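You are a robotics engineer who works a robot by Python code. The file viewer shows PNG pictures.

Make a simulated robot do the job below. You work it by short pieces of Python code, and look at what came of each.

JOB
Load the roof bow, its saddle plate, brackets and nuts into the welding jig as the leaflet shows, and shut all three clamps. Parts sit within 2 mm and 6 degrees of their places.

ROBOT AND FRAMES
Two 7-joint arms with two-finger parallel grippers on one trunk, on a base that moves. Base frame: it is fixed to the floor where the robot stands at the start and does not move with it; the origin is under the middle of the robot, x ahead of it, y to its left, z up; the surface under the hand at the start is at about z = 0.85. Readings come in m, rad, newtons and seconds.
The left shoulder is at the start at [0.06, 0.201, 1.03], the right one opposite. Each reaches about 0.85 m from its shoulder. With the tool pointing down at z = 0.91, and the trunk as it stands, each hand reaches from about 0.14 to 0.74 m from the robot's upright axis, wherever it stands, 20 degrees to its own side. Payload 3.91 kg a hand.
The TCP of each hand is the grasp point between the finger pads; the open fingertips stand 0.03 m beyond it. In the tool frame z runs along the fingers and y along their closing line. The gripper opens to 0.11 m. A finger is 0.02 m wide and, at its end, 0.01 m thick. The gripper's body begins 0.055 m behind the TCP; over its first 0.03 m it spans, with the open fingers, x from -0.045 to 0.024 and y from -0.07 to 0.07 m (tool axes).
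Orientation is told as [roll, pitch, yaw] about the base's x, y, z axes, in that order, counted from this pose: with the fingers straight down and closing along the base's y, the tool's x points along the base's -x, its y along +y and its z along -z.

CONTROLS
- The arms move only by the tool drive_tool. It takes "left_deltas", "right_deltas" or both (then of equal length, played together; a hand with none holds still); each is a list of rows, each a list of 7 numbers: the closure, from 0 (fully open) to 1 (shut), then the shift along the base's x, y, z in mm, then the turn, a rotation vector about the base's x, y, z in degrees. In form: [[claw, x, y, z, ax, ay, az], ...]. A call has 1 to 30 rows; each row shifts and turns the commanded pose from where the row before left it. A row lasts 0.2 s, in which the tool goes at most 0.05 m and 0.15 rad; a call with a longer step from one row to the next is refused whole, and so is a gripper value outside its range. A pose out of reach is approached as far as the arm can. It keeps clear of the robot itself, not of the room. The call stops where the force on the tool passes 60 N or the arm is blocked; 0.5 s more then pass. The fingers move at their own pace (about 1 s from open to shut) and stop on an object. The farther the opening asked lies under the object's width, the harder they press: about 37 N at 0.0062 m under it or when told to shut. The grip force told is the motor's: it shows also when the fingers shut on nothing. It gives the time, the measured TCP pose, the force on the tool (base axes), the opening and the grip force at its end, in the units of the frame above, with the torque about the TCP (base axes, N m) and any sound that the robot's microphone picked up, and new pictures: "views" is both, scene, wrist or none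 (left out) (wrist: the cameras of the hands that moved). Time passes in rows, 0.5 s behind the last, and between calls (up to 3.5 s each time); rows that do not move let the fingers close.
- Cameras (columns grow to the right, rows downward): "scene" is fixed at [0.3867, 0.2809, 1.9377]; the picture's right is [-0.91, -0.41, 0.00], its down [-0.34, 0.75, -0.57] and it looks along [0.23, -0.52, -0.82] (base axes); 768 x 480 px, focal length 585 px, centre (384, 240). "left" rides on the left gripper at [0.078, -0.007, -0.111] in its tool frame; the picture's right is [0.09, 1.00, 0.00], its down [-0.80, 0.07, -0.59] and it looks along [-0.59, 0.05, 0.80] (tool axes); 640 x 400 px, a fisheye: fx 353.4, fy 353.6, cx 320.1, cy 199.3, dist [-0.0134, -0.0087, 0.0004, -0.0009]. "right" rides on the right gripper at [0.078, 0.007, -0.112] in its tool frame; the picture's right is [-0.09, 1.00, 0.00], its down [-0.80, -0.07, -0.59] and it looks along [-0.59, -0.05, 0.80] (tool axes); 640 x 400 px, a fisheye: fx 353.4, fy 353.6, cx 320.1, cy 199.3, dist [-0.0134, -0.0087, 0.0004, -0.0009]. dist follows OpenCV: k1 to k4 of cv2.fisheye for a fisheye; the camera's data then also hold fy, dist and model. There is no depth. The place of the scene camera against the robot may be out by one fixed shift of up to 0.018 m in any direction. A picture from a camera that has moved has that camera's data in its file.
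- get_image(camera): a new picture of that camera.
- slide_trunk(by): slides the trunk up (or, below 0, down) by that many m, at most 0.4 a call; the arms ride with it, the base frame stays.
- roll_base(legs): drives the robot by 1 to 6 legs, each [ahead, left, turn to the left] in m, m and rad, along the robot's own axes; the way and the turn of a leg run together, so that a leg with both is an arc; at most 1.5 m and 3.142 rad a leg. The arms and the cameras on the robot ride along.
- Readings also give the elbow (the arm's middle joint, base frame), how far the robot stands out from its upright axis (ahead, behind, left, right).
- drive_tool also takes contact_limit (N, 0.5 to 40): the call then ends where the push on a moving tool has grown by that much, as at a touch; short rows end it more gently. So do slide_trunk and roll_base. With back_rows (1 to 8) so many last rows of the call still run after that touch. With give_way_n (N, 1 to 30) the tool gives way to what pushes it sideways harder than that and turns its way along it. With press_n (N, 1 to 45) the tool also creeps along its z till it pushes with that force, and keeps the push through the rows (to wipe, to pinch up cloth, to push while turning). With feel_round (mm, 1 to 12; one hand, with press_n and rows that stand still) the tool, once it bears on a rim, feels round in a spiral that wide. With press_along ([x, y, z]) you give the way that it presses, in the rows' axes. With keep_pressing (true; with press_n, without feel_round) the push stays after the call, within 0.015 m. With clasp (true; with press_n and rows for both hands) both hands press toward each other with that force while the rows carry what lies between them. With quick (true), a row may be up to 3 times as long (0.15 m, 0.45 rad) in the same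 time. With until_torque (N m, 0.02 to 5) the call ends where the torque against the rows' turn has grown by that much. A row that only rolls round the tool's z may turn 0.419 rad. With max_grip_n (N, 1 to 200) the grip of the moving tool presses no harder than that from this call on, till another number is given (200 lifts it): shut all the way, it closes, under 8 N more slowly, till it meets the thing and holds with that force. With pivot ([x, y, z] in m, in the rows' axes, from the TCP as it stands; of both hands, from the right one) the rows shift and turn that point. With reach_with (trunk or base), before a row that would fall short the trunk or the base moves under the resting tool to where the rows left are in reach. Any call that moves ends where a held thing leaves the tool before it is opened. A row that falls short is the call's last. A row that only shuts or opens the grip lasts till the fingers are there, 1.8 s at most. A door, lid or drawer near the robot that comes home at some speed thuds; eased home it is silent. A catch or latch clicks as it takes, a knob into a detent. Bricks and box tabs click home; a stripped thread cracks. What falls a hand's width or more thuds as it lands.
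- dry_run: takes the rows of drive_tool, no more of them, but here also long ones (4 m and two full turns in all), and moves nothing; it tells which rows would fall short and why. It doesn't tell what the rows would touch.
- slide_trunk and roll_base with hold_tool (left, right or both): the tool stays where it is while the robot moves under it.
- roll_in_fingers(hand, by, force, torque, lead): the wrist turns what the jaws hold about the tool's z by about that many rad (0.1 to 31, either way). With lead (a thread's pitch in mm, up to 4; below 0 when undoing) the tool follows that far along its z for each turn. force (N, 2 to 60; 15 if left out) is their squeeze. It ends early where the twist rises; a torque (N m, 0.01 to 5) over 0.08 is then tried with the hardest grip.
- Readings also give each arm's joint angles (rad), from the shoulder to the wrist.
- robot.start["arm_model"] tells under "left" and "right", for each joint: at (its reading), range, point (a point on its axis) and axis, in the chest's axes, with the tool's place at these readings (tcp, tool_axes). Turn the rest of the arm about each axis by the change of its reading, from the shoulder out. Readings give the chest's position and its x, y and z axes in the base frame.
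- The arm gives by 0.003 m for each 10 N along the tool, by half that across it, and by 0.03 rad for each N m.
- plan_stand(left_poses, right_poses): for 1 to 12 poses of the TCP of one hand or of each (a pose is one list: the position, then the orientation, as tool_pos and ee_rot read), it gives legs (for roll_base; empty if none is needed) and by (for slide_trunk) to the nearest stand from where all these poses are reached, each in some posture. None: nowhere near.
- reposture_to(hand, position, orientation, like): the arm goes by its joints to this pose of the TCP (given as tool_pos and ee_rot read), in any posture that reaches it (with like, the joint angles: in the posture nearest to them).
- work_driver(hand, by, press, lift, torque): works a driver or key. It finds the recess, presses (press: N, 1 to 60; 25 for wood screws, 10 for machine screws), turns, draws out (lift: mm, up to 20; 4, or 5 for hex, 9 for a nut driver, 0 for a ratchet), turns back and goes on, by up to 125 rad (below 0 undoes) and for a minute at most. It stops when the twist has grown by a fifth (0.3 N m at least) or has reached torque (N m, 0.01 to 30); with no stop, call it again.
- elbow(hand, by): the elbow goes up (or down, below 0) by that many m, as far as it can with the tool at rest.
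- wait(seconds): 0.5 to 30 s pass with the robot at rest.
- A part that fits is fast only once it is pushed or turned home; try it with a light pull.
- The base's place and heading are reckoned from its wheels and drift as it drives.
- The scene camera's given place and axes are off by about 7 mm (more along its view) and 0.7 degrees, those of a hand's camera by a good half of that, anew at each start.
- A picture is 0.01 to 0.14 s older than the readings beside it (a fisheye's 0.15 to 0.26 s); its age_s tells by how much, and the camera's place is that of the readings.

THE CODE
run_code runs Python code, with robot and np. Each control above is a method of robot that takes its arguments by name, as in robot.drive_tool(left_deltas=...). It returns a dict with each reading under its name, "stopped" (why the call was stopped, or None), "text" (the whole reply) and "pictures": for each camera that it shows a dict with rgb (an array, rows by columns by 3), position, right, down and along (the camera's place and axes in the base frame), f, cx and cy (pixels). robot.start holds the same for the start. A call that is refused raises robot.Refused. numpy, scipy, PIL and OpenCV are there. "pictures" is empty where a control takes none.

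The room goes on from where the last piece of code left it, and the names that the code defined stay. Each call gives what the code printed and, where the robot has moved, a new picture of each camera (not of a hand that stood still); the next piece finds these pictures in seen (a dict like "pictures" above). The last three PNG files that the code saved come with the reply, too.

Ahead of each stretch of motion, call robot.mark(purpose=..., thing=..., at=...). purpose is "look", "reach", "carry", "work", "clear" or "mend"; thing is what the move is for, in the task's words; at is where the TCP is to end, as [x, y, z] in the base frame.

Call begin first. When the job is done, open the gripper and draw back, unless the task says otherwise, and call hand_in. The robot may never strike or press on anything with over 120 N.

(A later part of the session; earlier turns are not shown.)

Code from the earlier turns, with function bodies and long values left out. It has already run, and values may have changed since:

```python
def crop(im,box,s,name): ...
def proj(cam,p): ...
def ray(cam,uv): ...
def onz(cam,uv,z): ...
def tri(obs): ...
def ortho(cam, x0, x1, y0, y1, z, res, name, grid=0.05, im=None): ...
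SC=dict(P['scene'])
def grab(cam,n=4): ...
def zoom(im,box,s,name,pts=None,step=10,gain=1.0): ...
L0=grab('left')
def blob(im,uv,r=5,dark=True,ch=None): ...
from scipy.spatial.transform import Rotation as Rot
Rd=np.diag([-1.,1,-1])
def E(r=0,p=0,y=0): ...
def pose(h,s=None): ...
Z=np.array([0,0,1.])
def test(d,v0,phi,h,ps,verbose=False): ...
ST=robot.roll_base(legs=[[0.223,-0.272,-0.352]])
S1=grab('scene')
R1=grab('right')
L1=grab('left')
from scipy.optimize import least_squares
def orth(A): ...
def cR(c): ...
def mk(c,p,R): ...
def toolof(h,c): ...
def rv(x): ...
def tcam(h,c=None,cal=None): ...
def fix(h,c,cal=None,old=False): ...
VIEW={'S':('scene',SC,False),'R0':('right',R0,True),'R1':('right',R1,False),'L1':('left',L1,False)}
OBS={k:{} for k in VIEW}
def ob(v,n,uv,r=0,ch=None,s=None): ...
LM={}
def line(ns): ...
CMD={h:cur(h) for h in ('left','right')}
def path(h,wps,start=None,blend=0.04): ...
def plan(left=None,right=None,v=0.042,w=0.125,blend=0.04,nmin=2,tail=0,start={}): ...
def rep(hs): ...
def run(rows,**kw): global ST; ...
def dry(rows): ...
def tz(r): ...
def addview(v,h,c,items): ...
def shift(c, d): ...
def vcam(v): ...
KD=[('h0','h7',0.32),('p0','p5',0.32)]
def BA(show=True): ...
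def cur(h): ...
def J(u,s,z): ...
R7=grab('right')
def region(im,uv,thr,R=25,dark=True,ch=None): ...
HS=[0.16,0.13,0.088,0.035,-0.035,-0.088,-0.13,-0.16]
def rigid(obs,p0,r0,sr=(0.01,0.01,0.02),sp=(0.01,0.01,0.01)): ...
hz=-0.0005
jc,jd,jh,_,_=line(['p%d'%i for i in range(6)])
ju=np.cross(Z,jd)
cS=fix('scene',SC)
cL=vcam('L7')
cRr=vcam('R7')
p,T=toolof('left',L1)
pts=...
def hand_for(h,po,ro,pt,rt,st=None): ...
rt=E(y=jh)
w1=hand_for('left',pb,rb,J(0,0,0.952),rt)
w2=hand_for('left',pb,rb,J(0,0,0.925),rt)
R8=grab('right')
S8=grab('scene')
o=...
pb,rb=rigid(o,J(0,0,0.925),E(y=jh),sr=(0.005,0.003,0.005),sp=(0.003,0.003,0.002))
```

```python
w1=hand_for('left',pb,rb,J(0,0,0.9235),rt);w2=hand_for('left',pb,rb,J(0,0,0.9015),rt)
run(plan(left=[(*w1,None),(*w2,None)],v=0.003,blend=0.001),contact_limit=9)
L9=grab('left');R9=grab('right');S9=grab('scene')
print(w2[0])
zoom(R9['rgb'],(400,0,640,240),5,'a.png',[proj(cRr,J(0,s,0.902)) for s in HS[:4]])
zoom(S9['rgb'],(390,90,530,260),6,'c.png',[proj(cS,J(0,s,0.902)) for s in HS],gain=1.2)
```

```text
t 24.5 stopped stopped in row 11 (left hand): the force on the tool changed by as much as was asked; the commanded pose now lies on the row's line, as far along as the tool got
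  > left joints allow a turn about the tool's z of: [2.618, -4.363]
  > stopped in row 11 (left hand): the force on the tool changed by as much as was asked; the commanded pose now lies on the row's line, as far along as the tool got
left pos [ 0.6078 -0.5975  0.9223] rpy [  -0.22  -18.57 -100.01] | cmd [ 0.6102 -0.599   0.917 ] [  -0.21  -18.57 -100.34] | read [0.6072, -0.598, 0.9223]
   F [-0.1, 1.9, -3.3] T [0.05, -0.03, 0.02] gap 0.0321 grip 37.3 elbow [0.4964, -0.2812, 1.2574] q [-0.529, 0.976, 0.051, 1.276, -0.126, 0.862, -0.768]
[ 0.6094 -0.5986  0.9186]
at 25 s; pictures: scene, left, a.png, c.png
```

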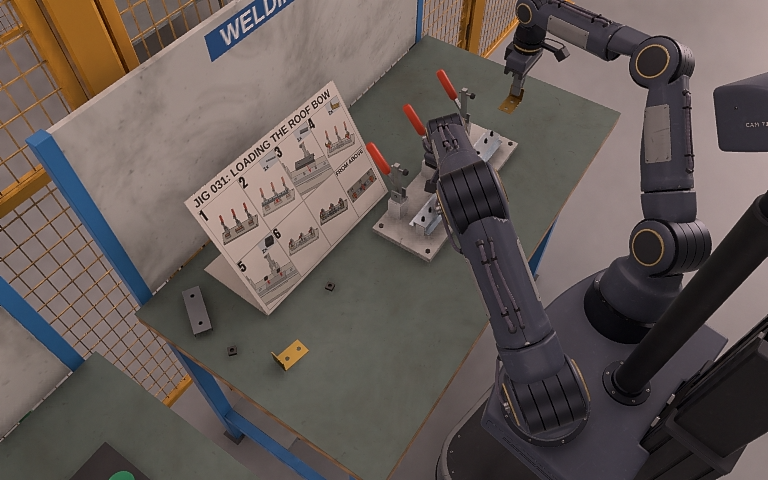

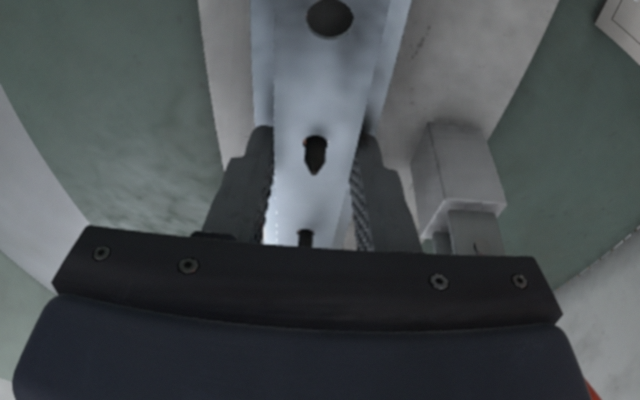

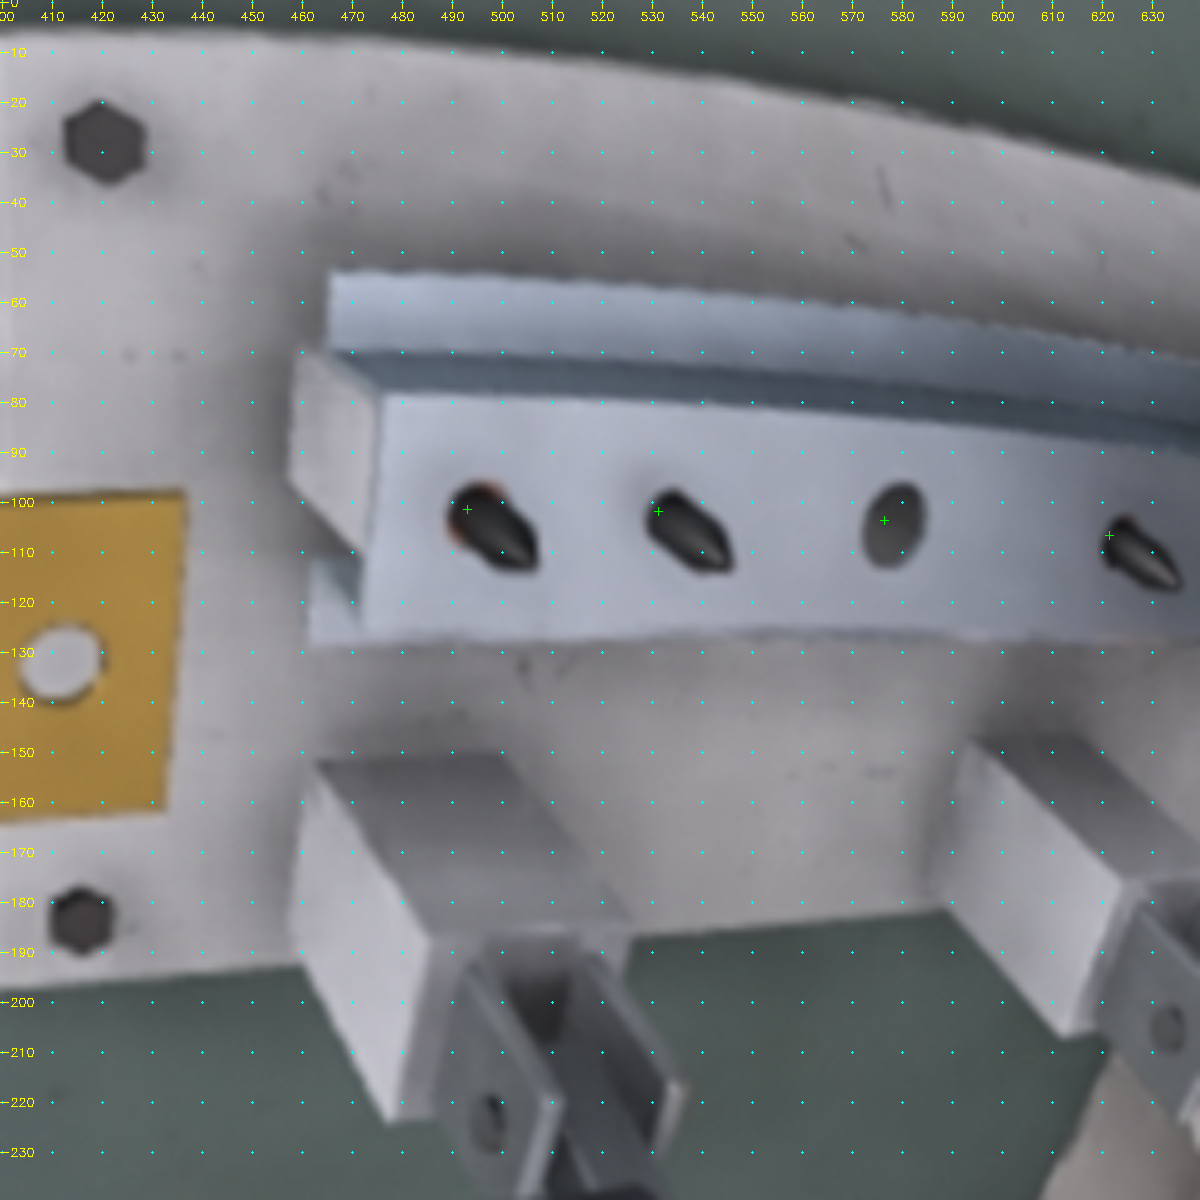

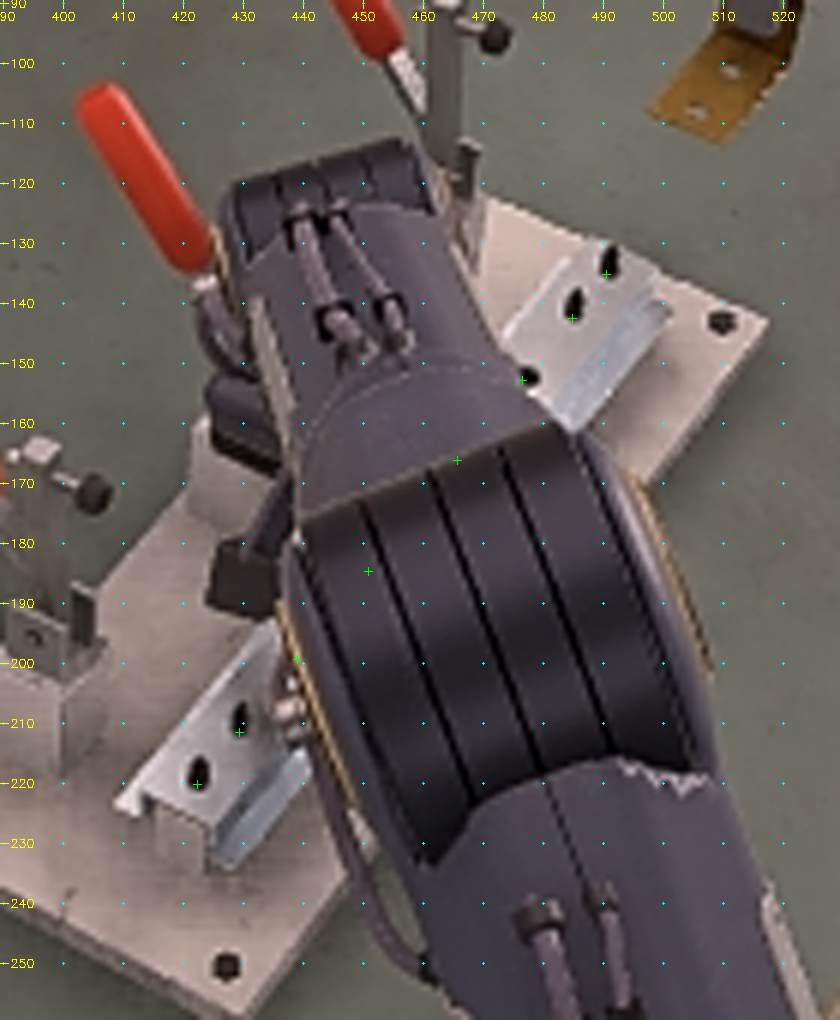

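```python
print('copper',tri([(cRr,(480,85.5)),(vcam('R1'),(212,194.6)),(cS,(496.2,135.2))]))
print('copper',tri([(cRr,(546.4,87.5)),(vcam('R1'),(256,182.7)),(cS,(486.3,147.5))]))
print('copper',tri([(vcam('L7'),(440.3,64)),(vcam('R1'),(418.5,145.3)),(cS,(452.3,190))]))
print('copper',tri([(vcam('R3'),(597.7,232.3)),(vcam('R2'),(551.5,180.7)),(vcam('R1'),(531.3,122)),(cS,(424,226.3))]))
for c,uv,u,s in [(cRr,(480,85.5),-0.0125,0.172),(cRr,(477,117.3),0.0125,0.172)]:
    for z in (0.9005,0.902): q=onz(c,uv,z)-jc;print(z,q@ju,q@jd)
o=[(cRr,(HS[2],0,0),(578.1,104.6),0.5),(cRr,(0.175,0.016,0),(471.8,127),1),(cRr,(0.175,-0.016,0),(476,78.3),0.7),(cRr,(0.175,-0.027,-0.0185),(465,53.8),1.5)]
rigid(o,J(0,0,0.903),E(y=jh),sr=(0.005,0.001,0.001),sp=(0.0002,0.0002,0.003))
```

```text
copper (array([ 0.5646, -0.792 ,  0.9008]), [array([-0.3, -0.3]), array([ 0.6, -0.3]), array([ 0.1, -0.2])])
copper (array([ 0.5732, -0.7412,  0.901 ]), [array([-0.6, -0.6]), array([0.8, 0.3]), array([ 0.2, -0.1])])
copper (array([ 0.6016, -0.5796,  0.9007]), [array([ 0.4, -0.6]), array([-0.1,  0.2]), array([ 0.2, -0. ])])
copper (array([ 0.6223, -0.456 ,  0.9018]), [array([-0.1, -0.9]), array([-0.1, -0.7]), array([ 0.1, -0. ]), array([ 0.2, -0.4])])
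0.9005 -0.010176176443961968 0.16979896790362417
0.902 -0.010688295733489393 0.17050519737431358
0.9005 0.011622268841609927 0.16975209655307183
0.902 0.010944482185687844 0.1704586822442671
res [[0.2, 0.2], [-0.5, -0.9], [-0.4, 0.2], [0.4, -0.1]]
pose [ 0.6041 -0.6261  0.9043] u,s mm [-0.01 -0.04] rpy [  0.02  -0.01 -99.87] sd [0.2 0.2 0.5 5.  1.  0.9]
at 25 s; pictures: none, as the robot has not moved
```

```python
p,r=cur('left')
sd_=LM['sf']-LM['sn'];sd_[2]=0;sd_/=np.linalg.norm(sd_);sh=np.degrees(np.arctan2(sd_[1],sd_[0]));scn=(LM['sf']+LM['sn'])/2
print(scn,sh,[np.round(blob(S9['rgb'],OBS['S'][n][0],4)-OBS['S'][n][0],2) for n in ('sn','sf')])
rS=E(0,-18,sh);tip=scn-0.02*sd_;tip[2]=0.8535;gS=tip-0.03*tz(rS)
rows=plan(left=[(p+[0,0.012,0.05],r,0.47),(J(-0.04,-0.12,1.0),r,0.47),([0.66,-0.27,1.01],E(0,-18,-75),None),([0.82,-0.06,1.0],E(0,-18,-50),None),(gS-0.05*tz(rS),rS,None)],blend=0.06)
for x in rows['left_deltas']: x[0]=0.47
dry(rows)
robot.mark(purpose='clear',thing='roof bow',at=[float(x) for x in p])
run({'left_deltas':[[1,0,0,-1.0,0,0,0],[0.47,0,0,0,0,0,0]]})
robot.mark(purpose='reach',thing='saddle plate',at=[float(x) for x in gS])
run(rows)
L10=grab('left');R10=grab('right');S10=grab('scene')
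zoom(R10['rgb'],(400,0,640,240),5,'a.png',[proj(cRr,J(0,s,0.903)) for s in HS[:4]])
```

```text
[ 0.9828 -0.092   0.859 ] -41.51392886146147 [array([-0.01,  0.01]), array([-0.03,  0.  ])]
rows 21 every row is in reach
t 25.9 stopped None
  > left joints allow a turn about the tool's z of: [2.618, -4.363]
left pos [ 0.6083 -0.6001  0.9216] rpy [  -0.14  -18.54 -100.5 ] | cmd [ 0.6102 -0.599   0.916 ] [  -0.21  -18.57 -100.34] | read [0.6082, -0.6006, 0.9216]
   F [1.3, 1.0, 0.4] T [0.0, 0.0, -0.03] gap 0.0577 grip 0.0 elbow [0.4968, -0.2844, 1.2533] q [-0.527, 0.983, 0.054, 1.269, -0.127, 0.867, -0.775]
t 31.3 stopped None
  > left joints allow a turn about the tool's z of: [2.094, -4.014]
left pos [ 0.9499 -0.0638  0.9304] rpy [  0.07 -17.93 -41.81] | cmd [ 0.9517 -0.0639  0.9233] [  0.   -18.   -41.85] | read [0.9507, -0.0642, 0.9309]
   F [-0.2, 0.3, -0.1] T [0.01, 0.0, 0.03] gap 0.0577 grip 0.1 elbow [0.5954, -0.0718, 1.1654] q [0.382, 0.997, -0.276, 0.546, 0.182, 1.246, -0.948]
at 31 s; pictures: scene, left, a.png
```

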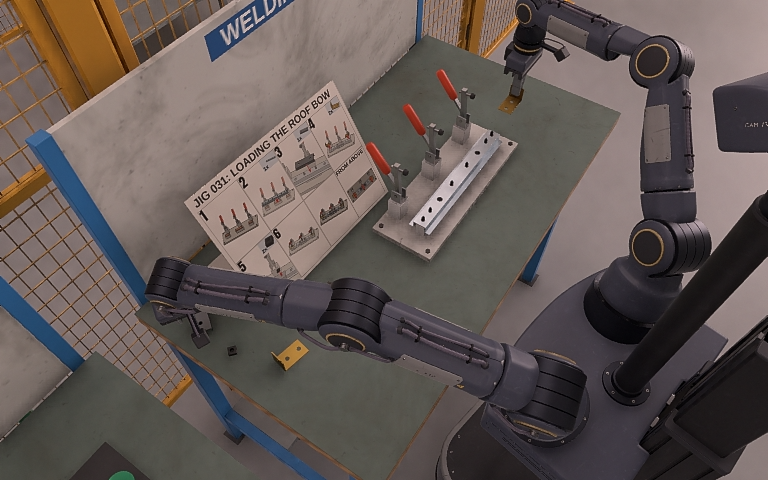

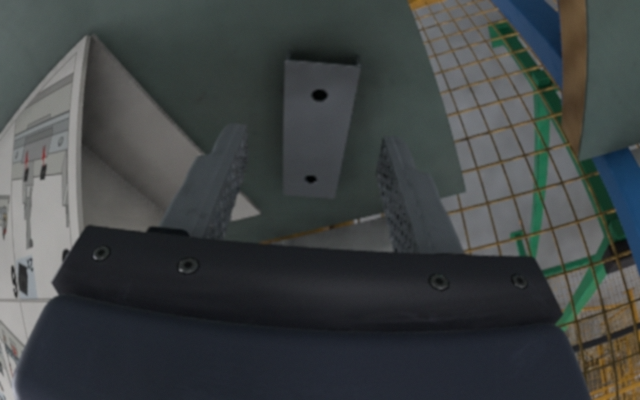

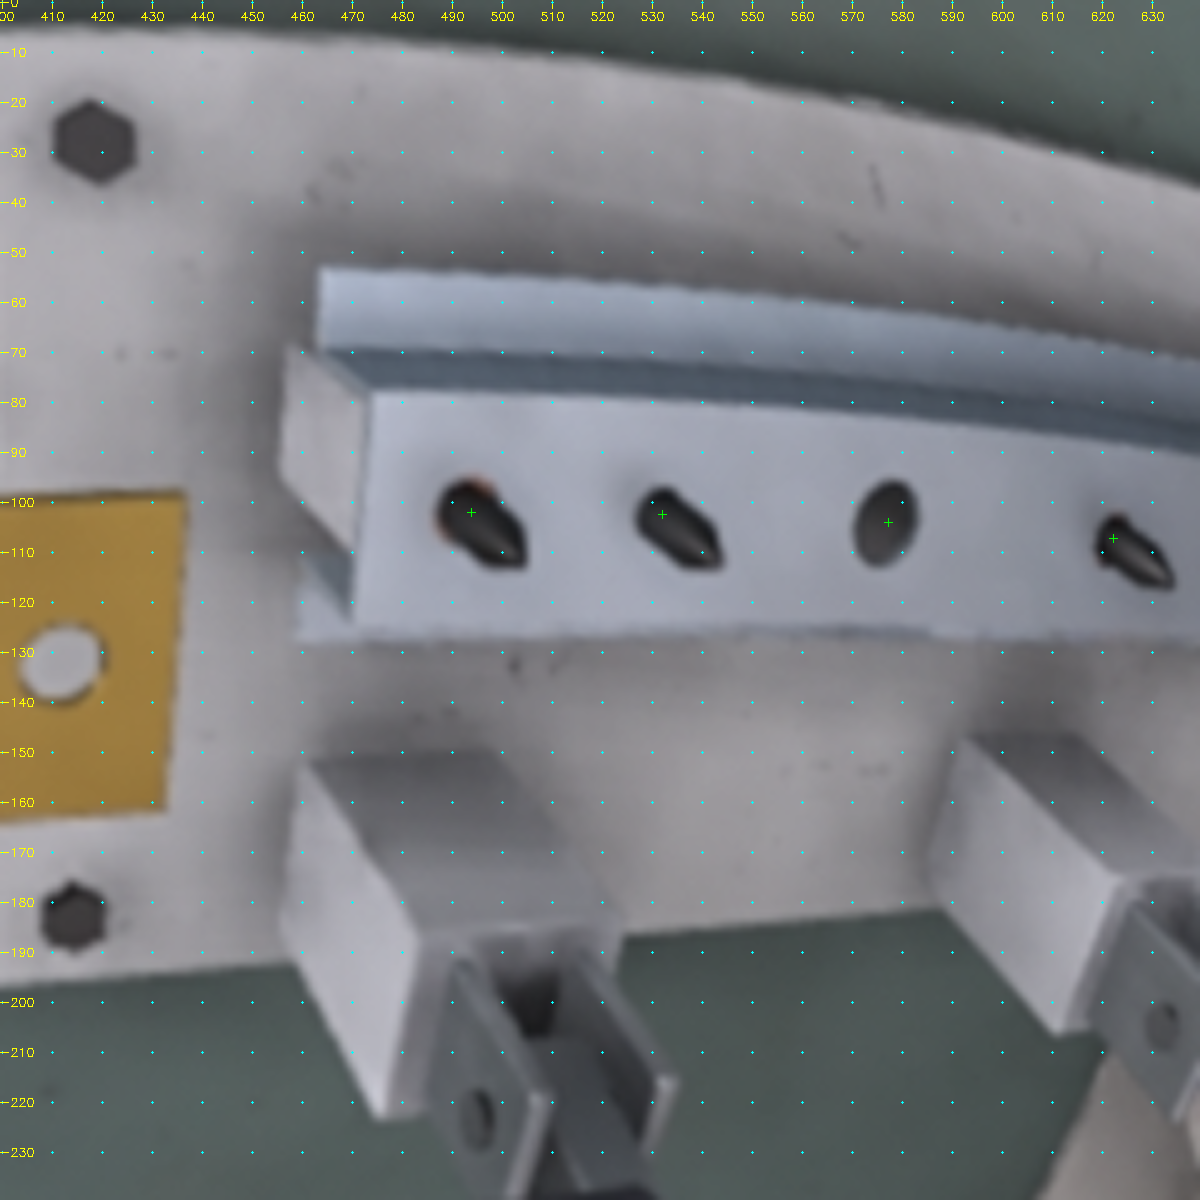

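```python
CMD['left']=cur('left')
addview('L10','left',L10,{'sn':12,'sf':9})
KD.append(('sn','sf',0.07))
BA(['s','leaf','A'])
cL=vcam('L10')
sd_=LM['sf']-LM['sn'];sd_[2]=0;sd_/=np.linalg.norm(sd_);sh=np.degrees(np.arctan2(sd_[1],sd_[0]));scn=(LM['sf']+LM['sn'])/2;su=np.cross(Z,sd_)
print(scn,sh)
pts=[scn+a*0.055*sd_+b*0.018*su+0.0005*Z for a in (-1,1) for b in (-1,1)]
pts+=[np.r_[q[:2],0.8482] for q in pts[:2]]+[LM['leafL']]
zoom(L10['rgb'],(230,30,420,220),6,'a.png',proj(cL,np.array(pts)),gain=2)
```

```text
sn [318.7  91.8] [0.3 3. ]
sf [310.4 175.7] [-0.   2.8]
S rms 0.14 [0.] []
R0 rms 0.19 [-0.   0.   0.2  0.5 -0.3  0. ] []
R1 rms 0.15 [-0.1  0.6 -0.  -0.3 -0.   0.3] []
L1 rms 0.15 [-1.1  0.2  0.9  0.1 -0.4 -1.2] []
L2 rms 0.07 [ 0.7  0.2 -1.   0.4 -0.2 -0.1] []
R2 rms 0.16 [ 1.3 -0.5 -0.4 -0.   0.1 -0.2] []
L3 rms 0.05 [-0.5 -0.3  0.8 -0.5  0.3  0.3] []
R3 rms 0.19 [ 1.3  1.4  0.5  0.2 -0.9  0.9] []
S3 rms 0.07 [0.] []
R7 rms 0.07 [-0.4 -0.7 -0.5 -0.8  0.7  0.3] []
L7 rms 0.51 [-0.5 -0.7  0.   0.2 -0.2 -0.4] [('pad1', [-1.2, 0.4])]
L10 rms 0.04 [-0.4  0.2 -0.5  0.3  0.4  0. ] []
TF rms 0.19 [-0.0004 -0.0005]
left [-4.3  3.4  4.2  3.5  0.2 -6.2] +- [0.3 0.4 0.9 2.  2.  1.5]
right [-1.5  2.9  3.8 -3.   0.5  2.4] +- [0.4 0.3 0.9 1.6 2.4 1.4]
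scene [ 4.6  2.8 -4.7 -7.4  0.6  0.2] +- [3.5 2.3 3.1 2.4 3.1 1.2]
A1 [ 0.7603 -0.0771  0.8498] [0.6 0.5 1. ]
A2 [ 0.7499 -0.1052  0.8498] [0.6 0.5 1. ]
leafL [ 0.8427 -0.1434  0.8515] [2.2 1.  3.4]
sc1 [ 0.9539 -0.0426  0.8602] [1.4 1.  1.5]
sc2 [ 0.9293 -0.0693  0.8602] [1.4 1.  1.5]
sf [ 1.0094 -0.1155  0.8602] [1.  0.8 1.4]
sn [ 0.9571 -0.069   0.8602] [0.9 0.7 1.5]
[ 0.9832 -0.0922  0.8602] -41.60427614112234
at 31 s; pictures: a.png
```

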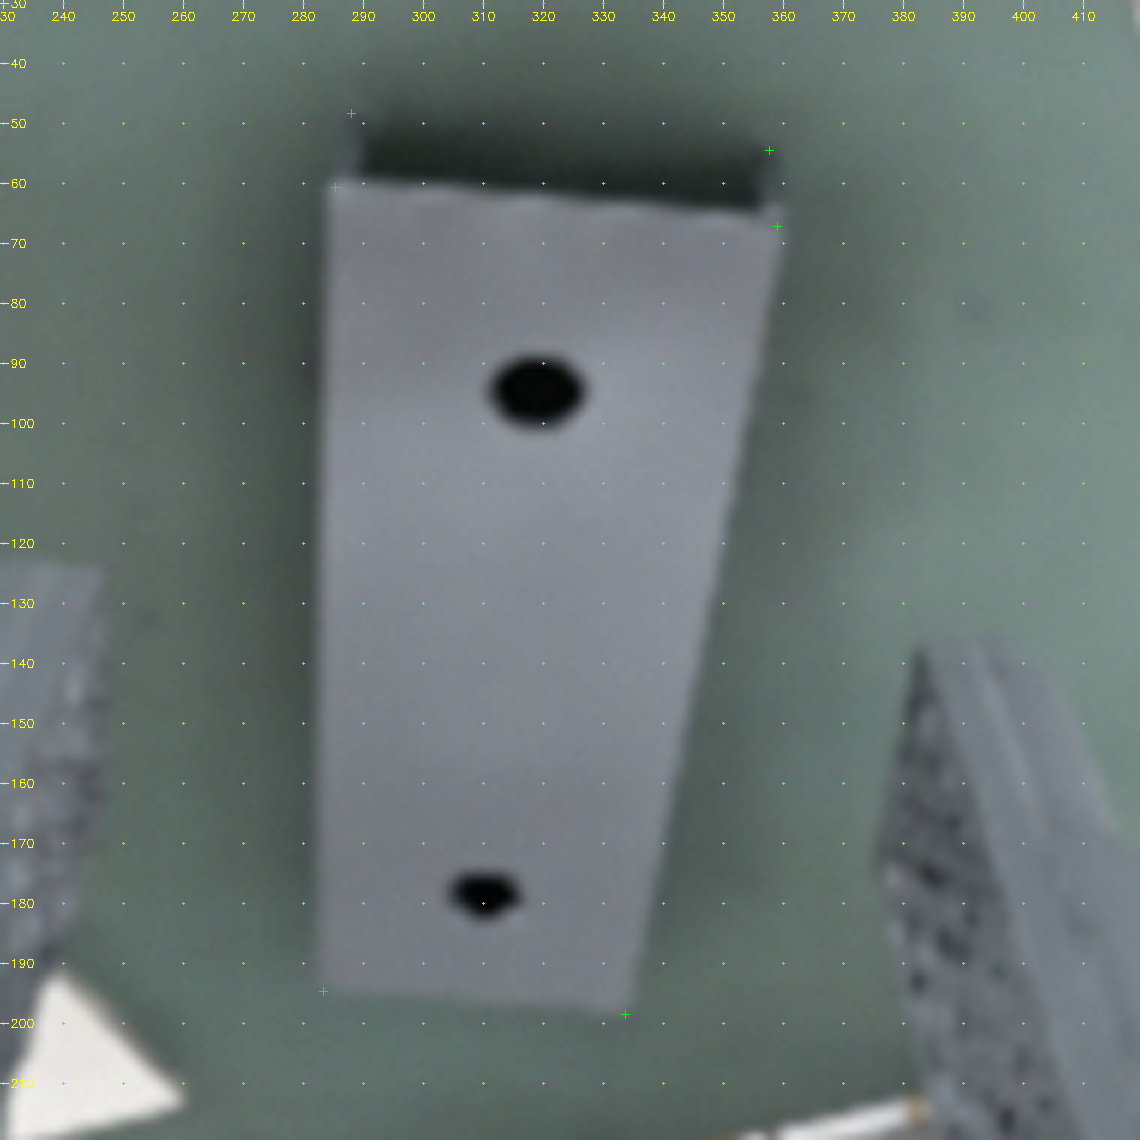

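```python
def vpose(v):
    h=VIEW[v][0];c=vcam(v);t=tcam(h);T=cR(c)@cR(t).T
    return c['position']-T@t['position'],Rot.from_matrix(T@Rd)
rS=E(0,-18,sh);tip=scn-0.02*sd_;tip[2]=0.8537;gS=tip-0.03*tz(rS)
print(vpose('L10')[0],cur('left')[0],gS)
run(plan(left=[(gS,rS,0.52)],v=0.018,start={'left':vpose('L10')}))
L11=grab('left');cc=fix('left',L11)
e=[blob(L11['rgb'],proj(cc,LM[n]),r)-proj(cc,LM[n]) for n,r in (('sn',17),('sf',12))];print(e)
if np.abs(e).max()<7 and abs(ST['left_force'][2])<4:
    run({'left_deltas':[[0.68,0,0,0,0,0,0],[1,0,0,0,0,0,0]]})
    L12=grab('left')
```

```text
[ 0.9487 -0.0631  0.9295] [ 0.9499 -0.0638  0.9304] [ 0.9614 -0.0728  0.8822]
t 33.1 stopped None
  > left joints allow a turn about the tool's z of: [2.094, -4.014]
left pos [ 0.9628 -0.0729  0.8822] rpy [  0.02 -18.29 -41.73] | cmd [ 0.9625 -0.0734  0.8831] [  0.1  -18.09 -41.62] | read [0.9624, -0.073, 0.8815]
   F [-0.5, -0.4, -0.2] T [0.01, 0.0, 0.0] gap 0.0519 grip 0.1 elbow [0.6081, -0.0756, 1.1355] q [0.405, 1.101, -0.26, 0.489, 0.19, 1.192, -0.949]
[array([4.7279, 5.3493]), array([2.9198, 3.7975])]
t 34.4 stopped None
  > left_mean force: [-0.1, 0.04, 0.26]
  > right_mean force: [-0.08, -0.06, -0.65]
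  > left joints allow a turn about the tool's z of: [2.094, -4.014]
left pos [ 0.9625 -0.0732  0.8824] rpy [  0.02 -18.23 -41.65] | cmd [ 0.9625 -0.0734  0.8831] [  0.1  -18.09 -41.62] | read [0.9621, -0.0733, 0.8818]
   F [0.3, -0.8, -0.3] T [-0.01, -0.07, 0.01] gap 0.0368 grip 36.2 elbow [0.6081, -0.0756, 1.1355] q [0.403, 1.1, -0.262, 0.492, 0.188, 1.192, -0.948]
at 34 s; pictures: scene, left
```

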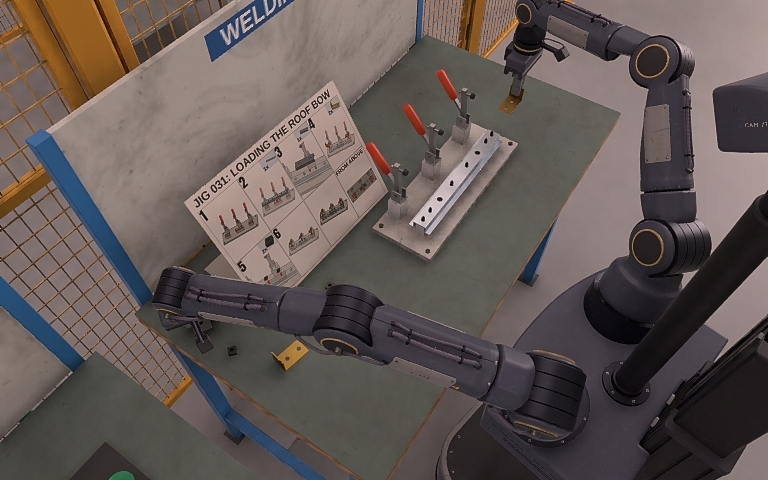

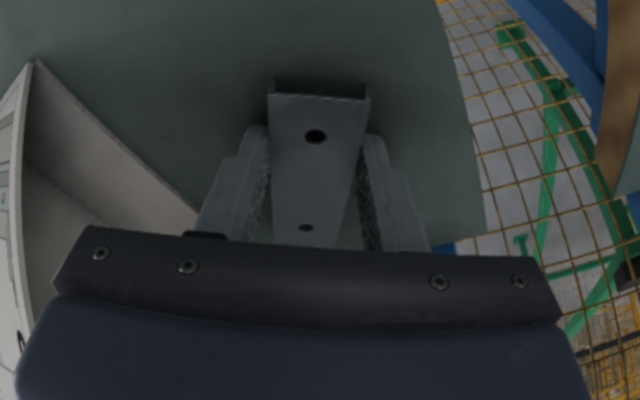

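```python
def hcam(h,st=None):
    p,r=st or cur(h);T=r.as_matrix()@Rd;t=tcam(h);return mk(L0,p+T@t['position'],T@cR(t))
zoom(L12['rgb'],(230,70,420,260),6,'a.png',gain=2)
cc=hcam('left')
sA=blob(L12['rgb'],(315,136),17);sB=blob(L12['rgb'],(306,227),12);print(sA,sB)
ps,rs=rigid([(cc,(-0.035,0,hz),sA,0.3),(cc,(0.035,0,hz),sB,0.3)],scn+0.0005*Z,E(y=sh),sr=(0.003,0.003,0.004),sp=(0.003,0.003,0.0007))
w1=hand_for('left',ps,rs,J(-0.045,-0.12,0.975),rt);w2=hand_for('left',ps,rs,J(0,-0.012,0.95),rt);w3=hand_for('left',ps,rs,J(0,0,0.928),rt)
p,r=cur('left')
rows=plan(left=[(p-0.07*tz(r),r,None),([0.78,-0.04,1.0],E(0,-18,-48),None),([0.65,-0.27,1.01],E(0,-18,-75),None),(*w1,None),(*w2,None),(*w3,None)],blend=0.06,v=0.038)
dry(rows)
robot.mark(purpose='carry',thing='saddle plate',at=[float(x) for x in w3[0]-0.023*Z])
run(rows)
L13=grab('left');R13=grab('right');S13=grab('scene')
zoom(R13['rgb'],(400,0,640,240),5,'b.png')
zoom(L13['rgb'],(220,0,440,260),4,'c.png',gain=1.3)
```

```text
[315.0431 136.2399] [305.6442 227.3694]
res [[0.0, 0.1], [-0.0, -0.2]]
pose [ 0.9848 -0.093   0.8614] u,s mm [ 283.67 -590.47] rpy [ -0.    -0.08 -41.56] sd [0.4 0.4 0.5 3.  2.7 2.4]
rows 25 every row is in reach
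t 39.9 stopped None
  > left joints allow a turn about the tool's z of: [2.618, -4.363]
left pos [ 0.6084 -0.5973  0.9475] rpy [  -0.04  -18.26 -100.17] | cmd [ 0.6093 -0.597   0.9498] [  0.1  -18.01 -99.93] | read [0.6081, -0.5975, 0.9479]
   F [-0.2, -0.1, -0.8] T [0.01, -0.01, 0.05] gap 0.0368 grip 36.9 elbow [0.4936, -0.2745, 1.2641] q [-0.522, 0.946, 0.089, 1.251, -0.166, 0.925, -0.735]
at 40 s; pictures: scene, left, a.png, b.png, c.png
```

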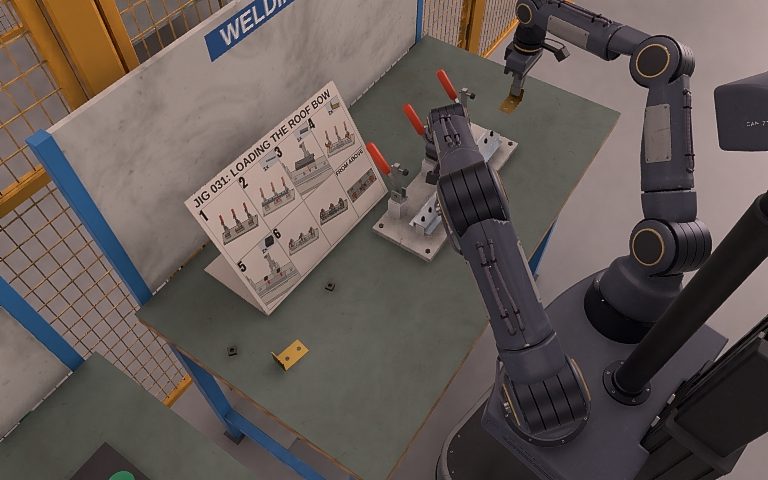

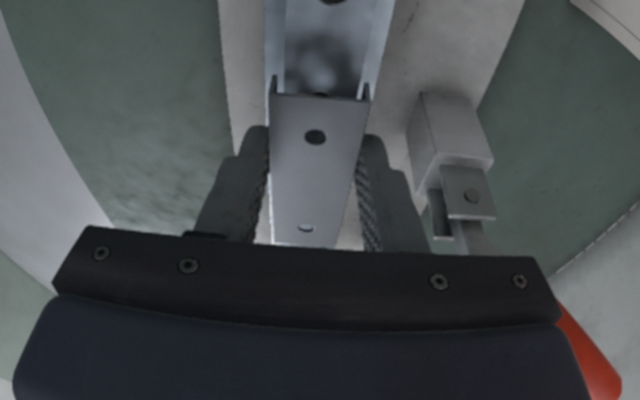

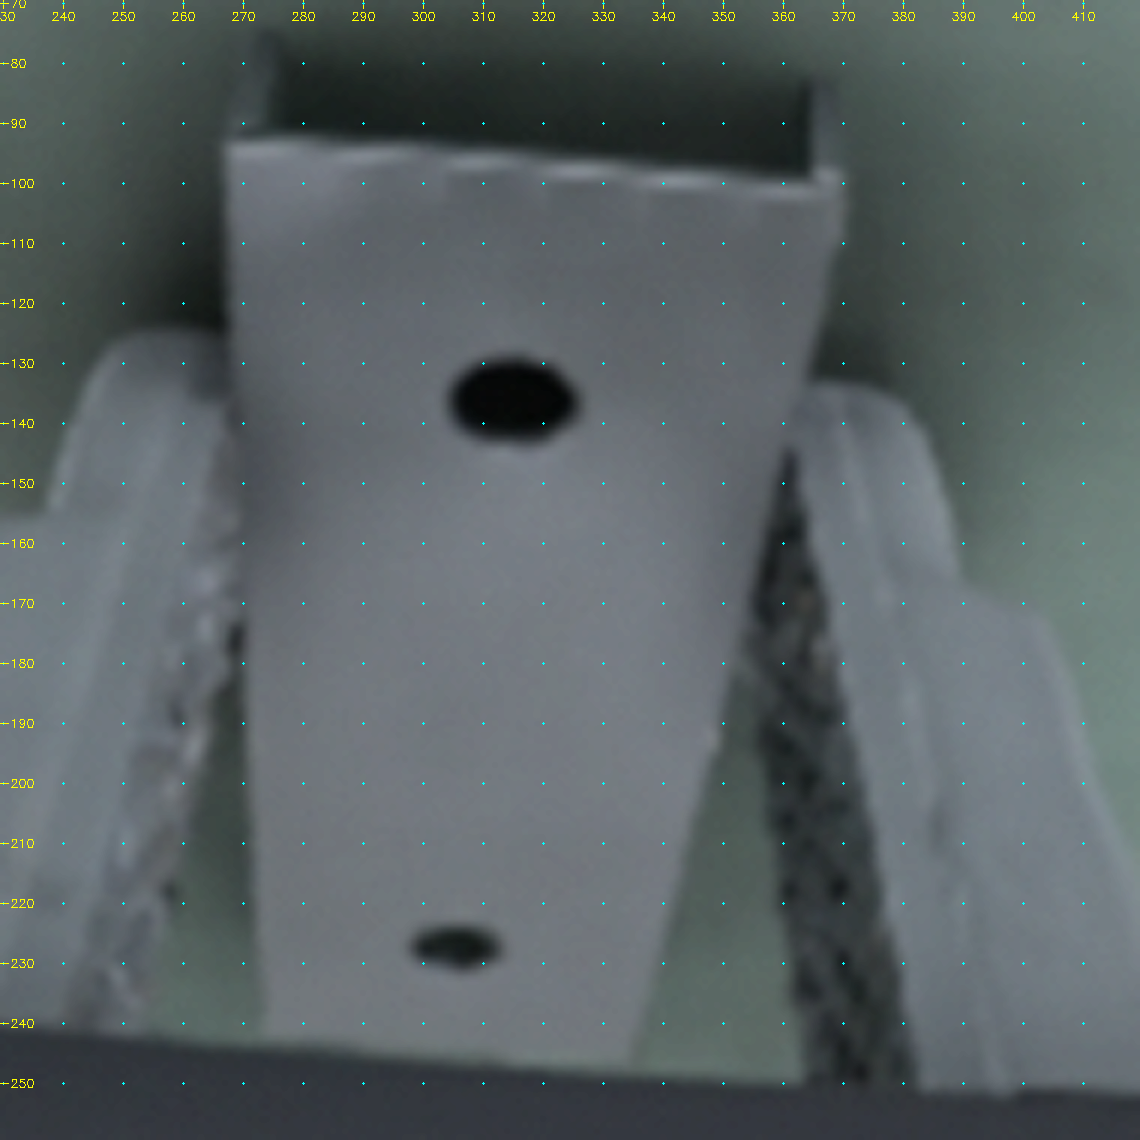

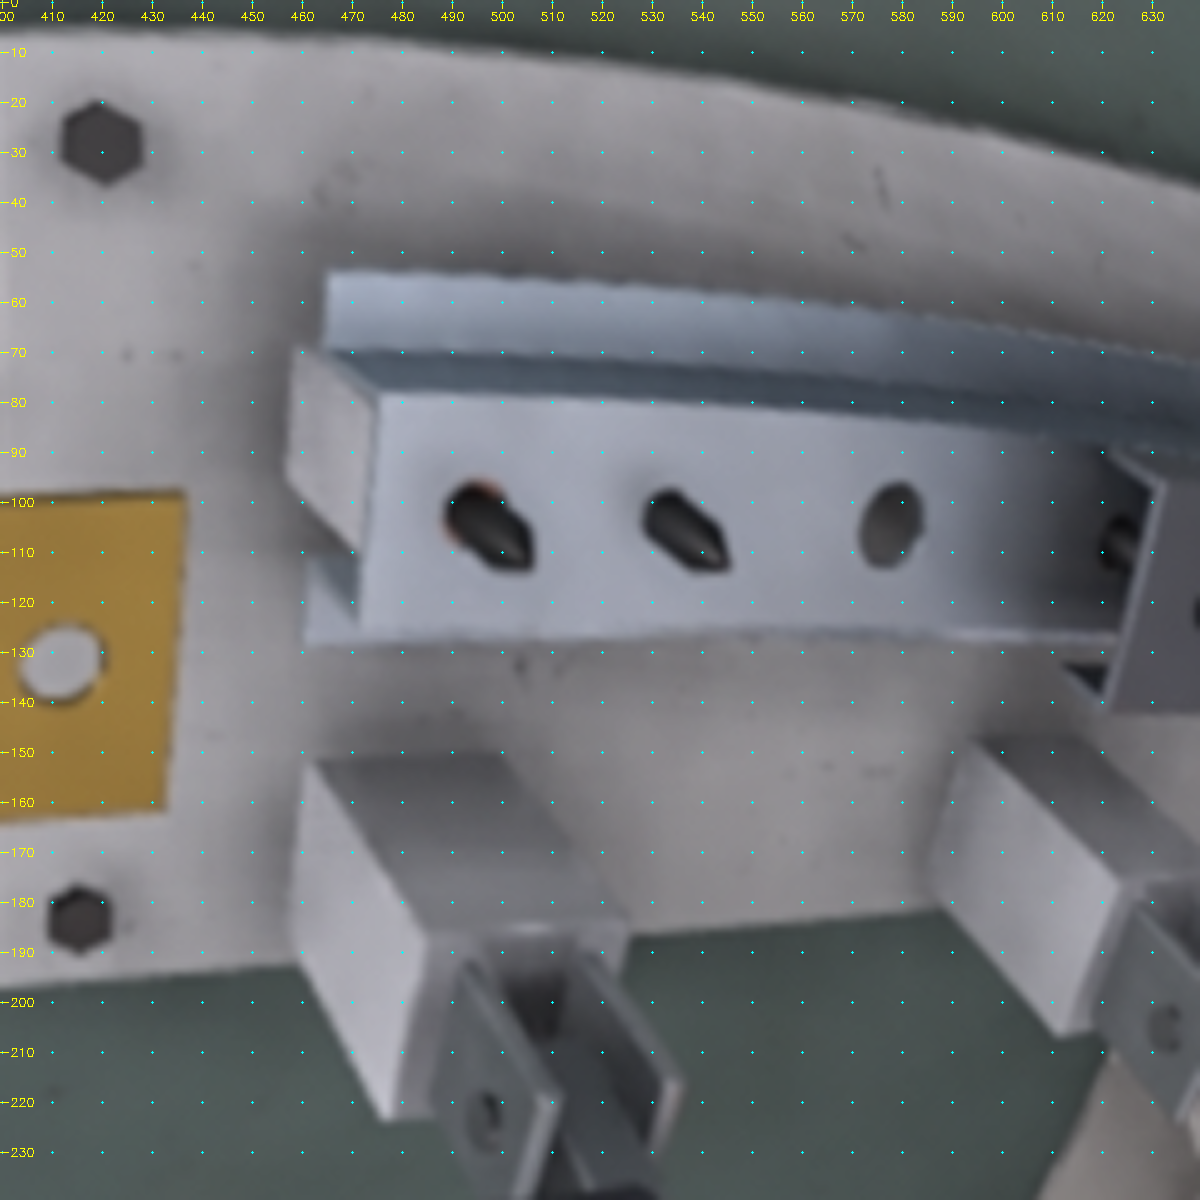

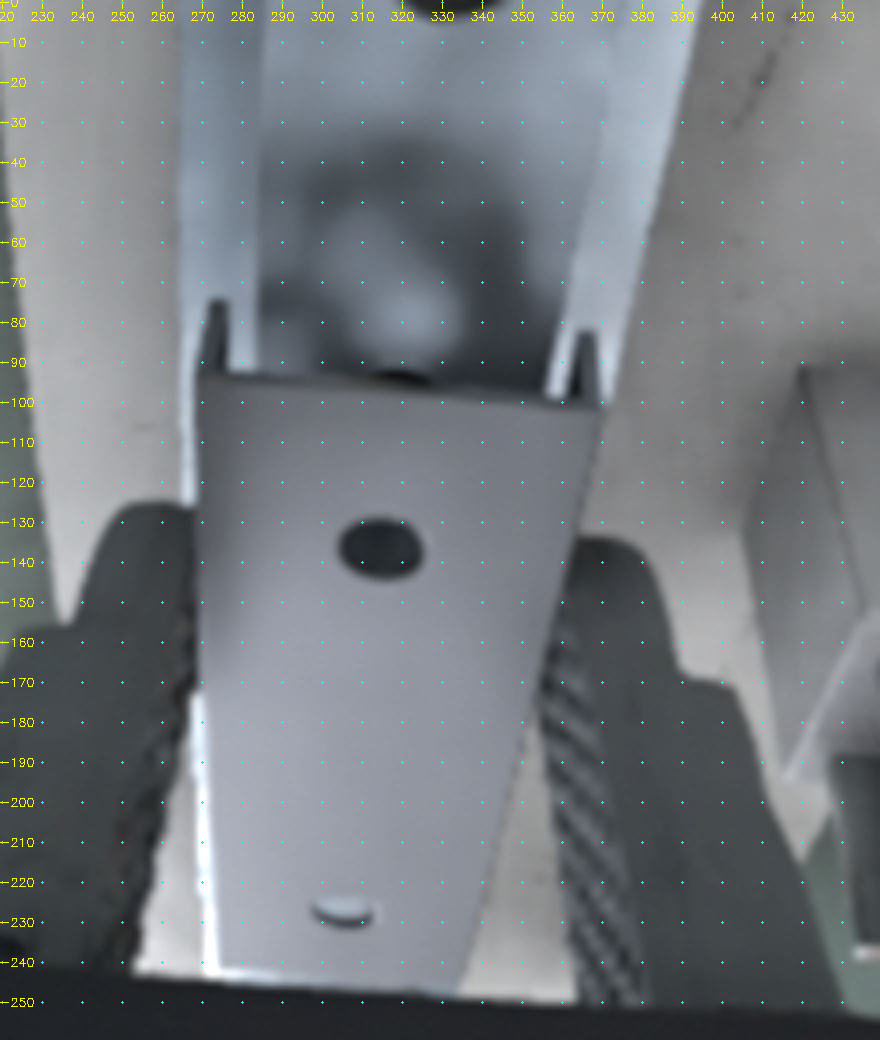

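```python
def locate(h,pts,edges=[],sp=0.0008,sr=0.002):
    # refine the hand camera's pose from known points (and points on known lines)
    st=cur(h);c0=hcam(h,st)
    def f(d):
        c=shift(c0,d);out=[(proj(c,P_)-uv)/s for P_,uv,s in pts]
        for P_,dv,uv,s in edges:
            n=np.cross(P_-c['position'],dv);n/=np.linalg.norm(n);out.append([ray(c,uv)@n*353/s])
        return np.concatenate(out+[d/([sp]*3+[sr]*3)])
    s=least_squares(f,np.zeros(6),x_scale=0.001);c=shift(c0,s.x)
    print('locate d',np.round(s.x*1000,1),'res/s',np.round(s.fun[:-6],1))
    t=tcam(h);T=cR(c)@cR(t).T
    return c,(c['position']-T@t['position'],Rot.from_matrix(T@Rd))
ZB=0.9035
cc,st=locate('left',[(J(0,-0.0395,ZB),(320.3,92),1),(J(0,-0.0815,ZB),(333.3,2.9),1)],[(J(-0.016,0,ZB),jd,(283.5,85),0.7),(J(0.016,0,ZB),jd,(357,90),0.7)])
ps,rs=rigid([(cc,(-0.035,0,hz),blob(L13['rgb'],(315,136),17),0.3),(cc,(0.035,0,hz),(305,227.6),0.4),(cRr,(0.055,-0.0184,0),(632.7,96.3),0.8),(cRr,(0.055,0.0184,0),(621.5,142.7),0.8)],J(0,0,0.927),rt,sr=(0.004,0.004,0.006),sp=(0.003,0.003,0.001))
```

```text
locate d [-0.2 -0.1  0.3  0.  -0.   1.3] res/s [ 0.3 -0.5 -2.9  0.2  0.3  1.9]
res [[-0.1, -0.1], [0.5, 0.4], [0.2, -1.2], [-0.3, -0.8]]
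pose [ 0.603  -0.6256  0.928 ] u,s mm [-1.21 -0.35] rpy [  0.01   0.07 -99.97] sd [0.1 0.4 0.3 4.  3.3 2.7]
at 40 s; pictures: none, as the robot has not moved
```

```python
w1=hand_for('left',ps,rs,J(0,0,0.924),rt,st);w2=hand_for('left',ps,rs,J(0,0,0.9035),rt,st)
run(plan(left=[(*w1,None),(*w2,None)],v=0.0035,blend=0.001,start={'left':st}),contact_limit=7)
L14=grab('left');R14=grab('right')
print(st[0],w2[0])
zoom(R14['rgb'],(520,50,640,170),8,'b.png',[proj(cRr,J(u,0.055,0.9055)) for u in (-0.0184,0.0184)],gain=1.3)
```

```text
t 41.7 stopped stopped in row 7 (left hand): the force on the tool changed by as much as was asked; the commanded pose now lies on the row's line, as far along as the tool got
  > left joints allow a turn about the tool's z of: [2.618, -4.363]
  > stopped in row 7 (left hand): the force on the tool changed by as much as was asked; the commanded pose now lies on the row's line, as far along as the tool got
left pos [ 0.6099 -0.5988  0.9393] rpy [  -0.1   -18.31 -100.15] | cmd [ 0.6104 -0.5975  0.9252] [  0.09 -18.08 -99.83] | read [0.6095, -0.5989, 0.9397]
   F [-0.7, -0.1, -0.2] T [0.01, 0.03, -0.02] gap 0.0368 grip 36.2 elbow [0.4983, -0.2752, 1.2594] q [-0.517, 0.963, 0.089, 1.25, -0.168, 0.909, -0.74]
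[ 0.6081 -0.5974  0.9477] [ 0.6092 -0.5979  0.9232]
at 42 s; pictures: scene, left, b.png
```

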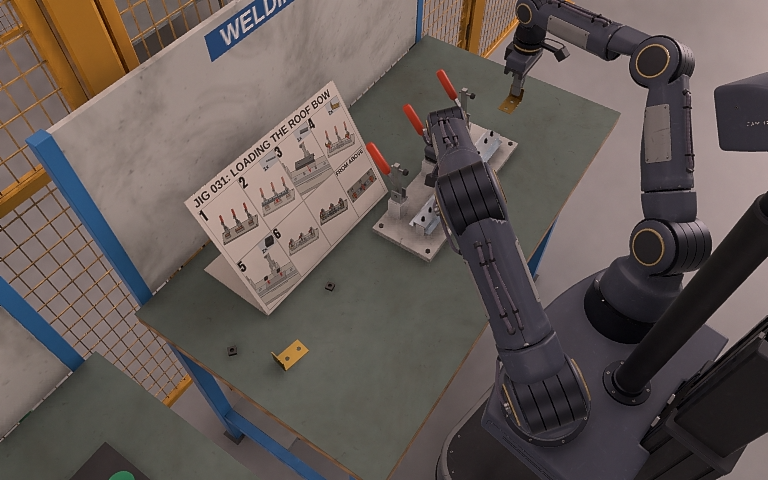

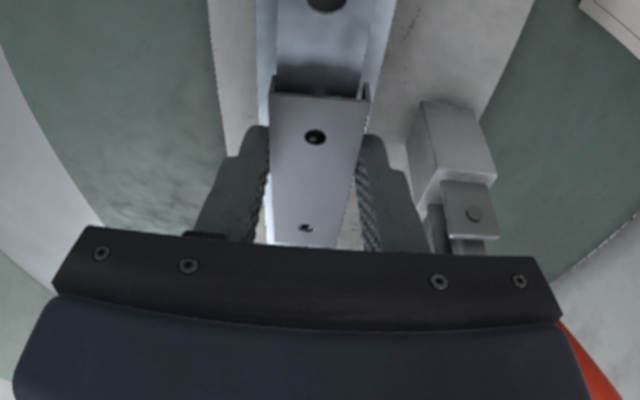

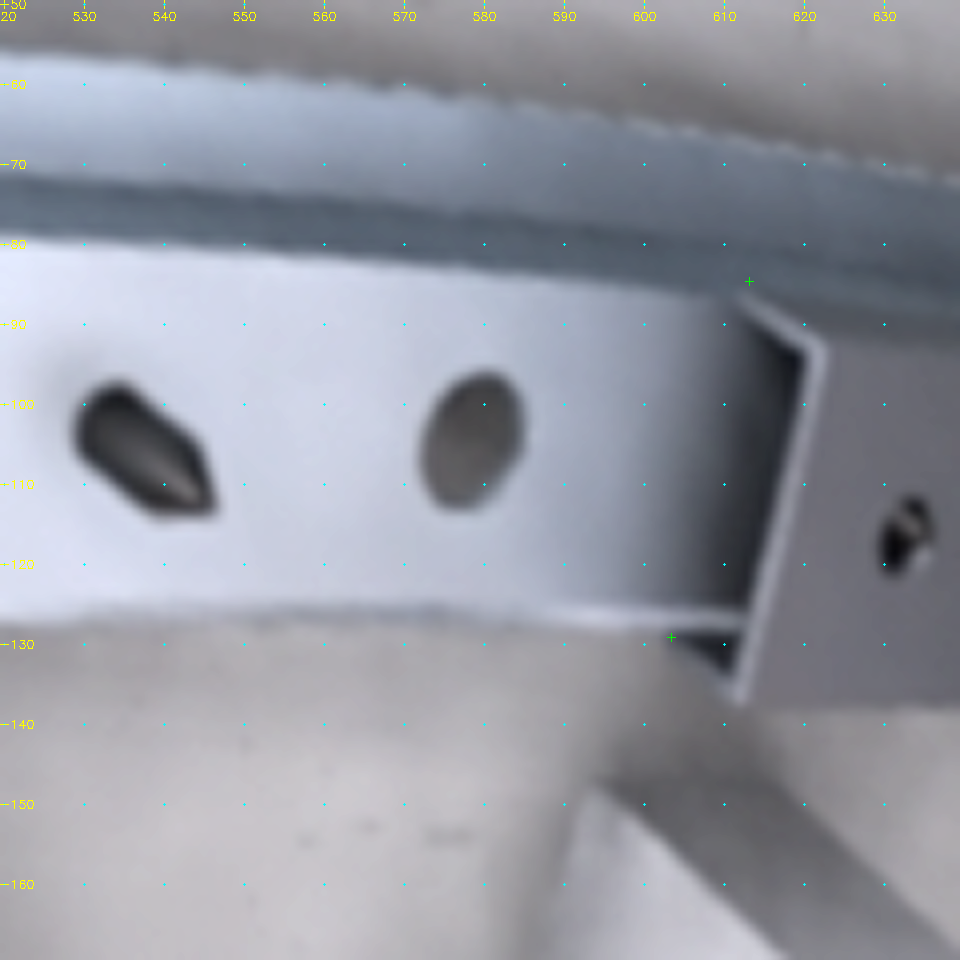

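```python
zoom(L14['rgb'],(250,0,400,160),7,'a.png',gain=1.5)
zoom(L14['rgb'],(260,190,360,255),9,'b.png',gain=1.3)
def prof(im,v,u0,u1):
    g=im[v-1:v+2,u0:u1].astype(float).mean((0,2));d=np.diff(g);i=np.argmax(np.abs(d));lo,hi=max(0,i-2),min(len(d),i+3);w=np.clip(d[lo:hi]*np.sign(d[i]),0,None)
    return round(float(u0+0.5+(np.arange(lo,hi)*w).sum()/w.sum()),2),round(float(d[i]))
for v in (30,50,65,70): print(v,prof(L14['rgb'],v,245,268),prof(L14['rgb'],v,270,285),prof(L14['rgb'],v,352,372),prof(L14['rgb'],v,372,398))
```

```text
30 (255.96, 7) (276.61, 8) (369.9, 7) (389.38, -21)
50 (256.11, 6) (276.6, 10) (365.07, -10) (384.63, -18)
65 (256.44, 11) (276.26, -16) (362.55, -6) (380.87, -14)
70 (256.79, 14) (276.16, -28) (354.54, 3) (380.04, -12)
at 42 s; pictures: a.png, b.png
```

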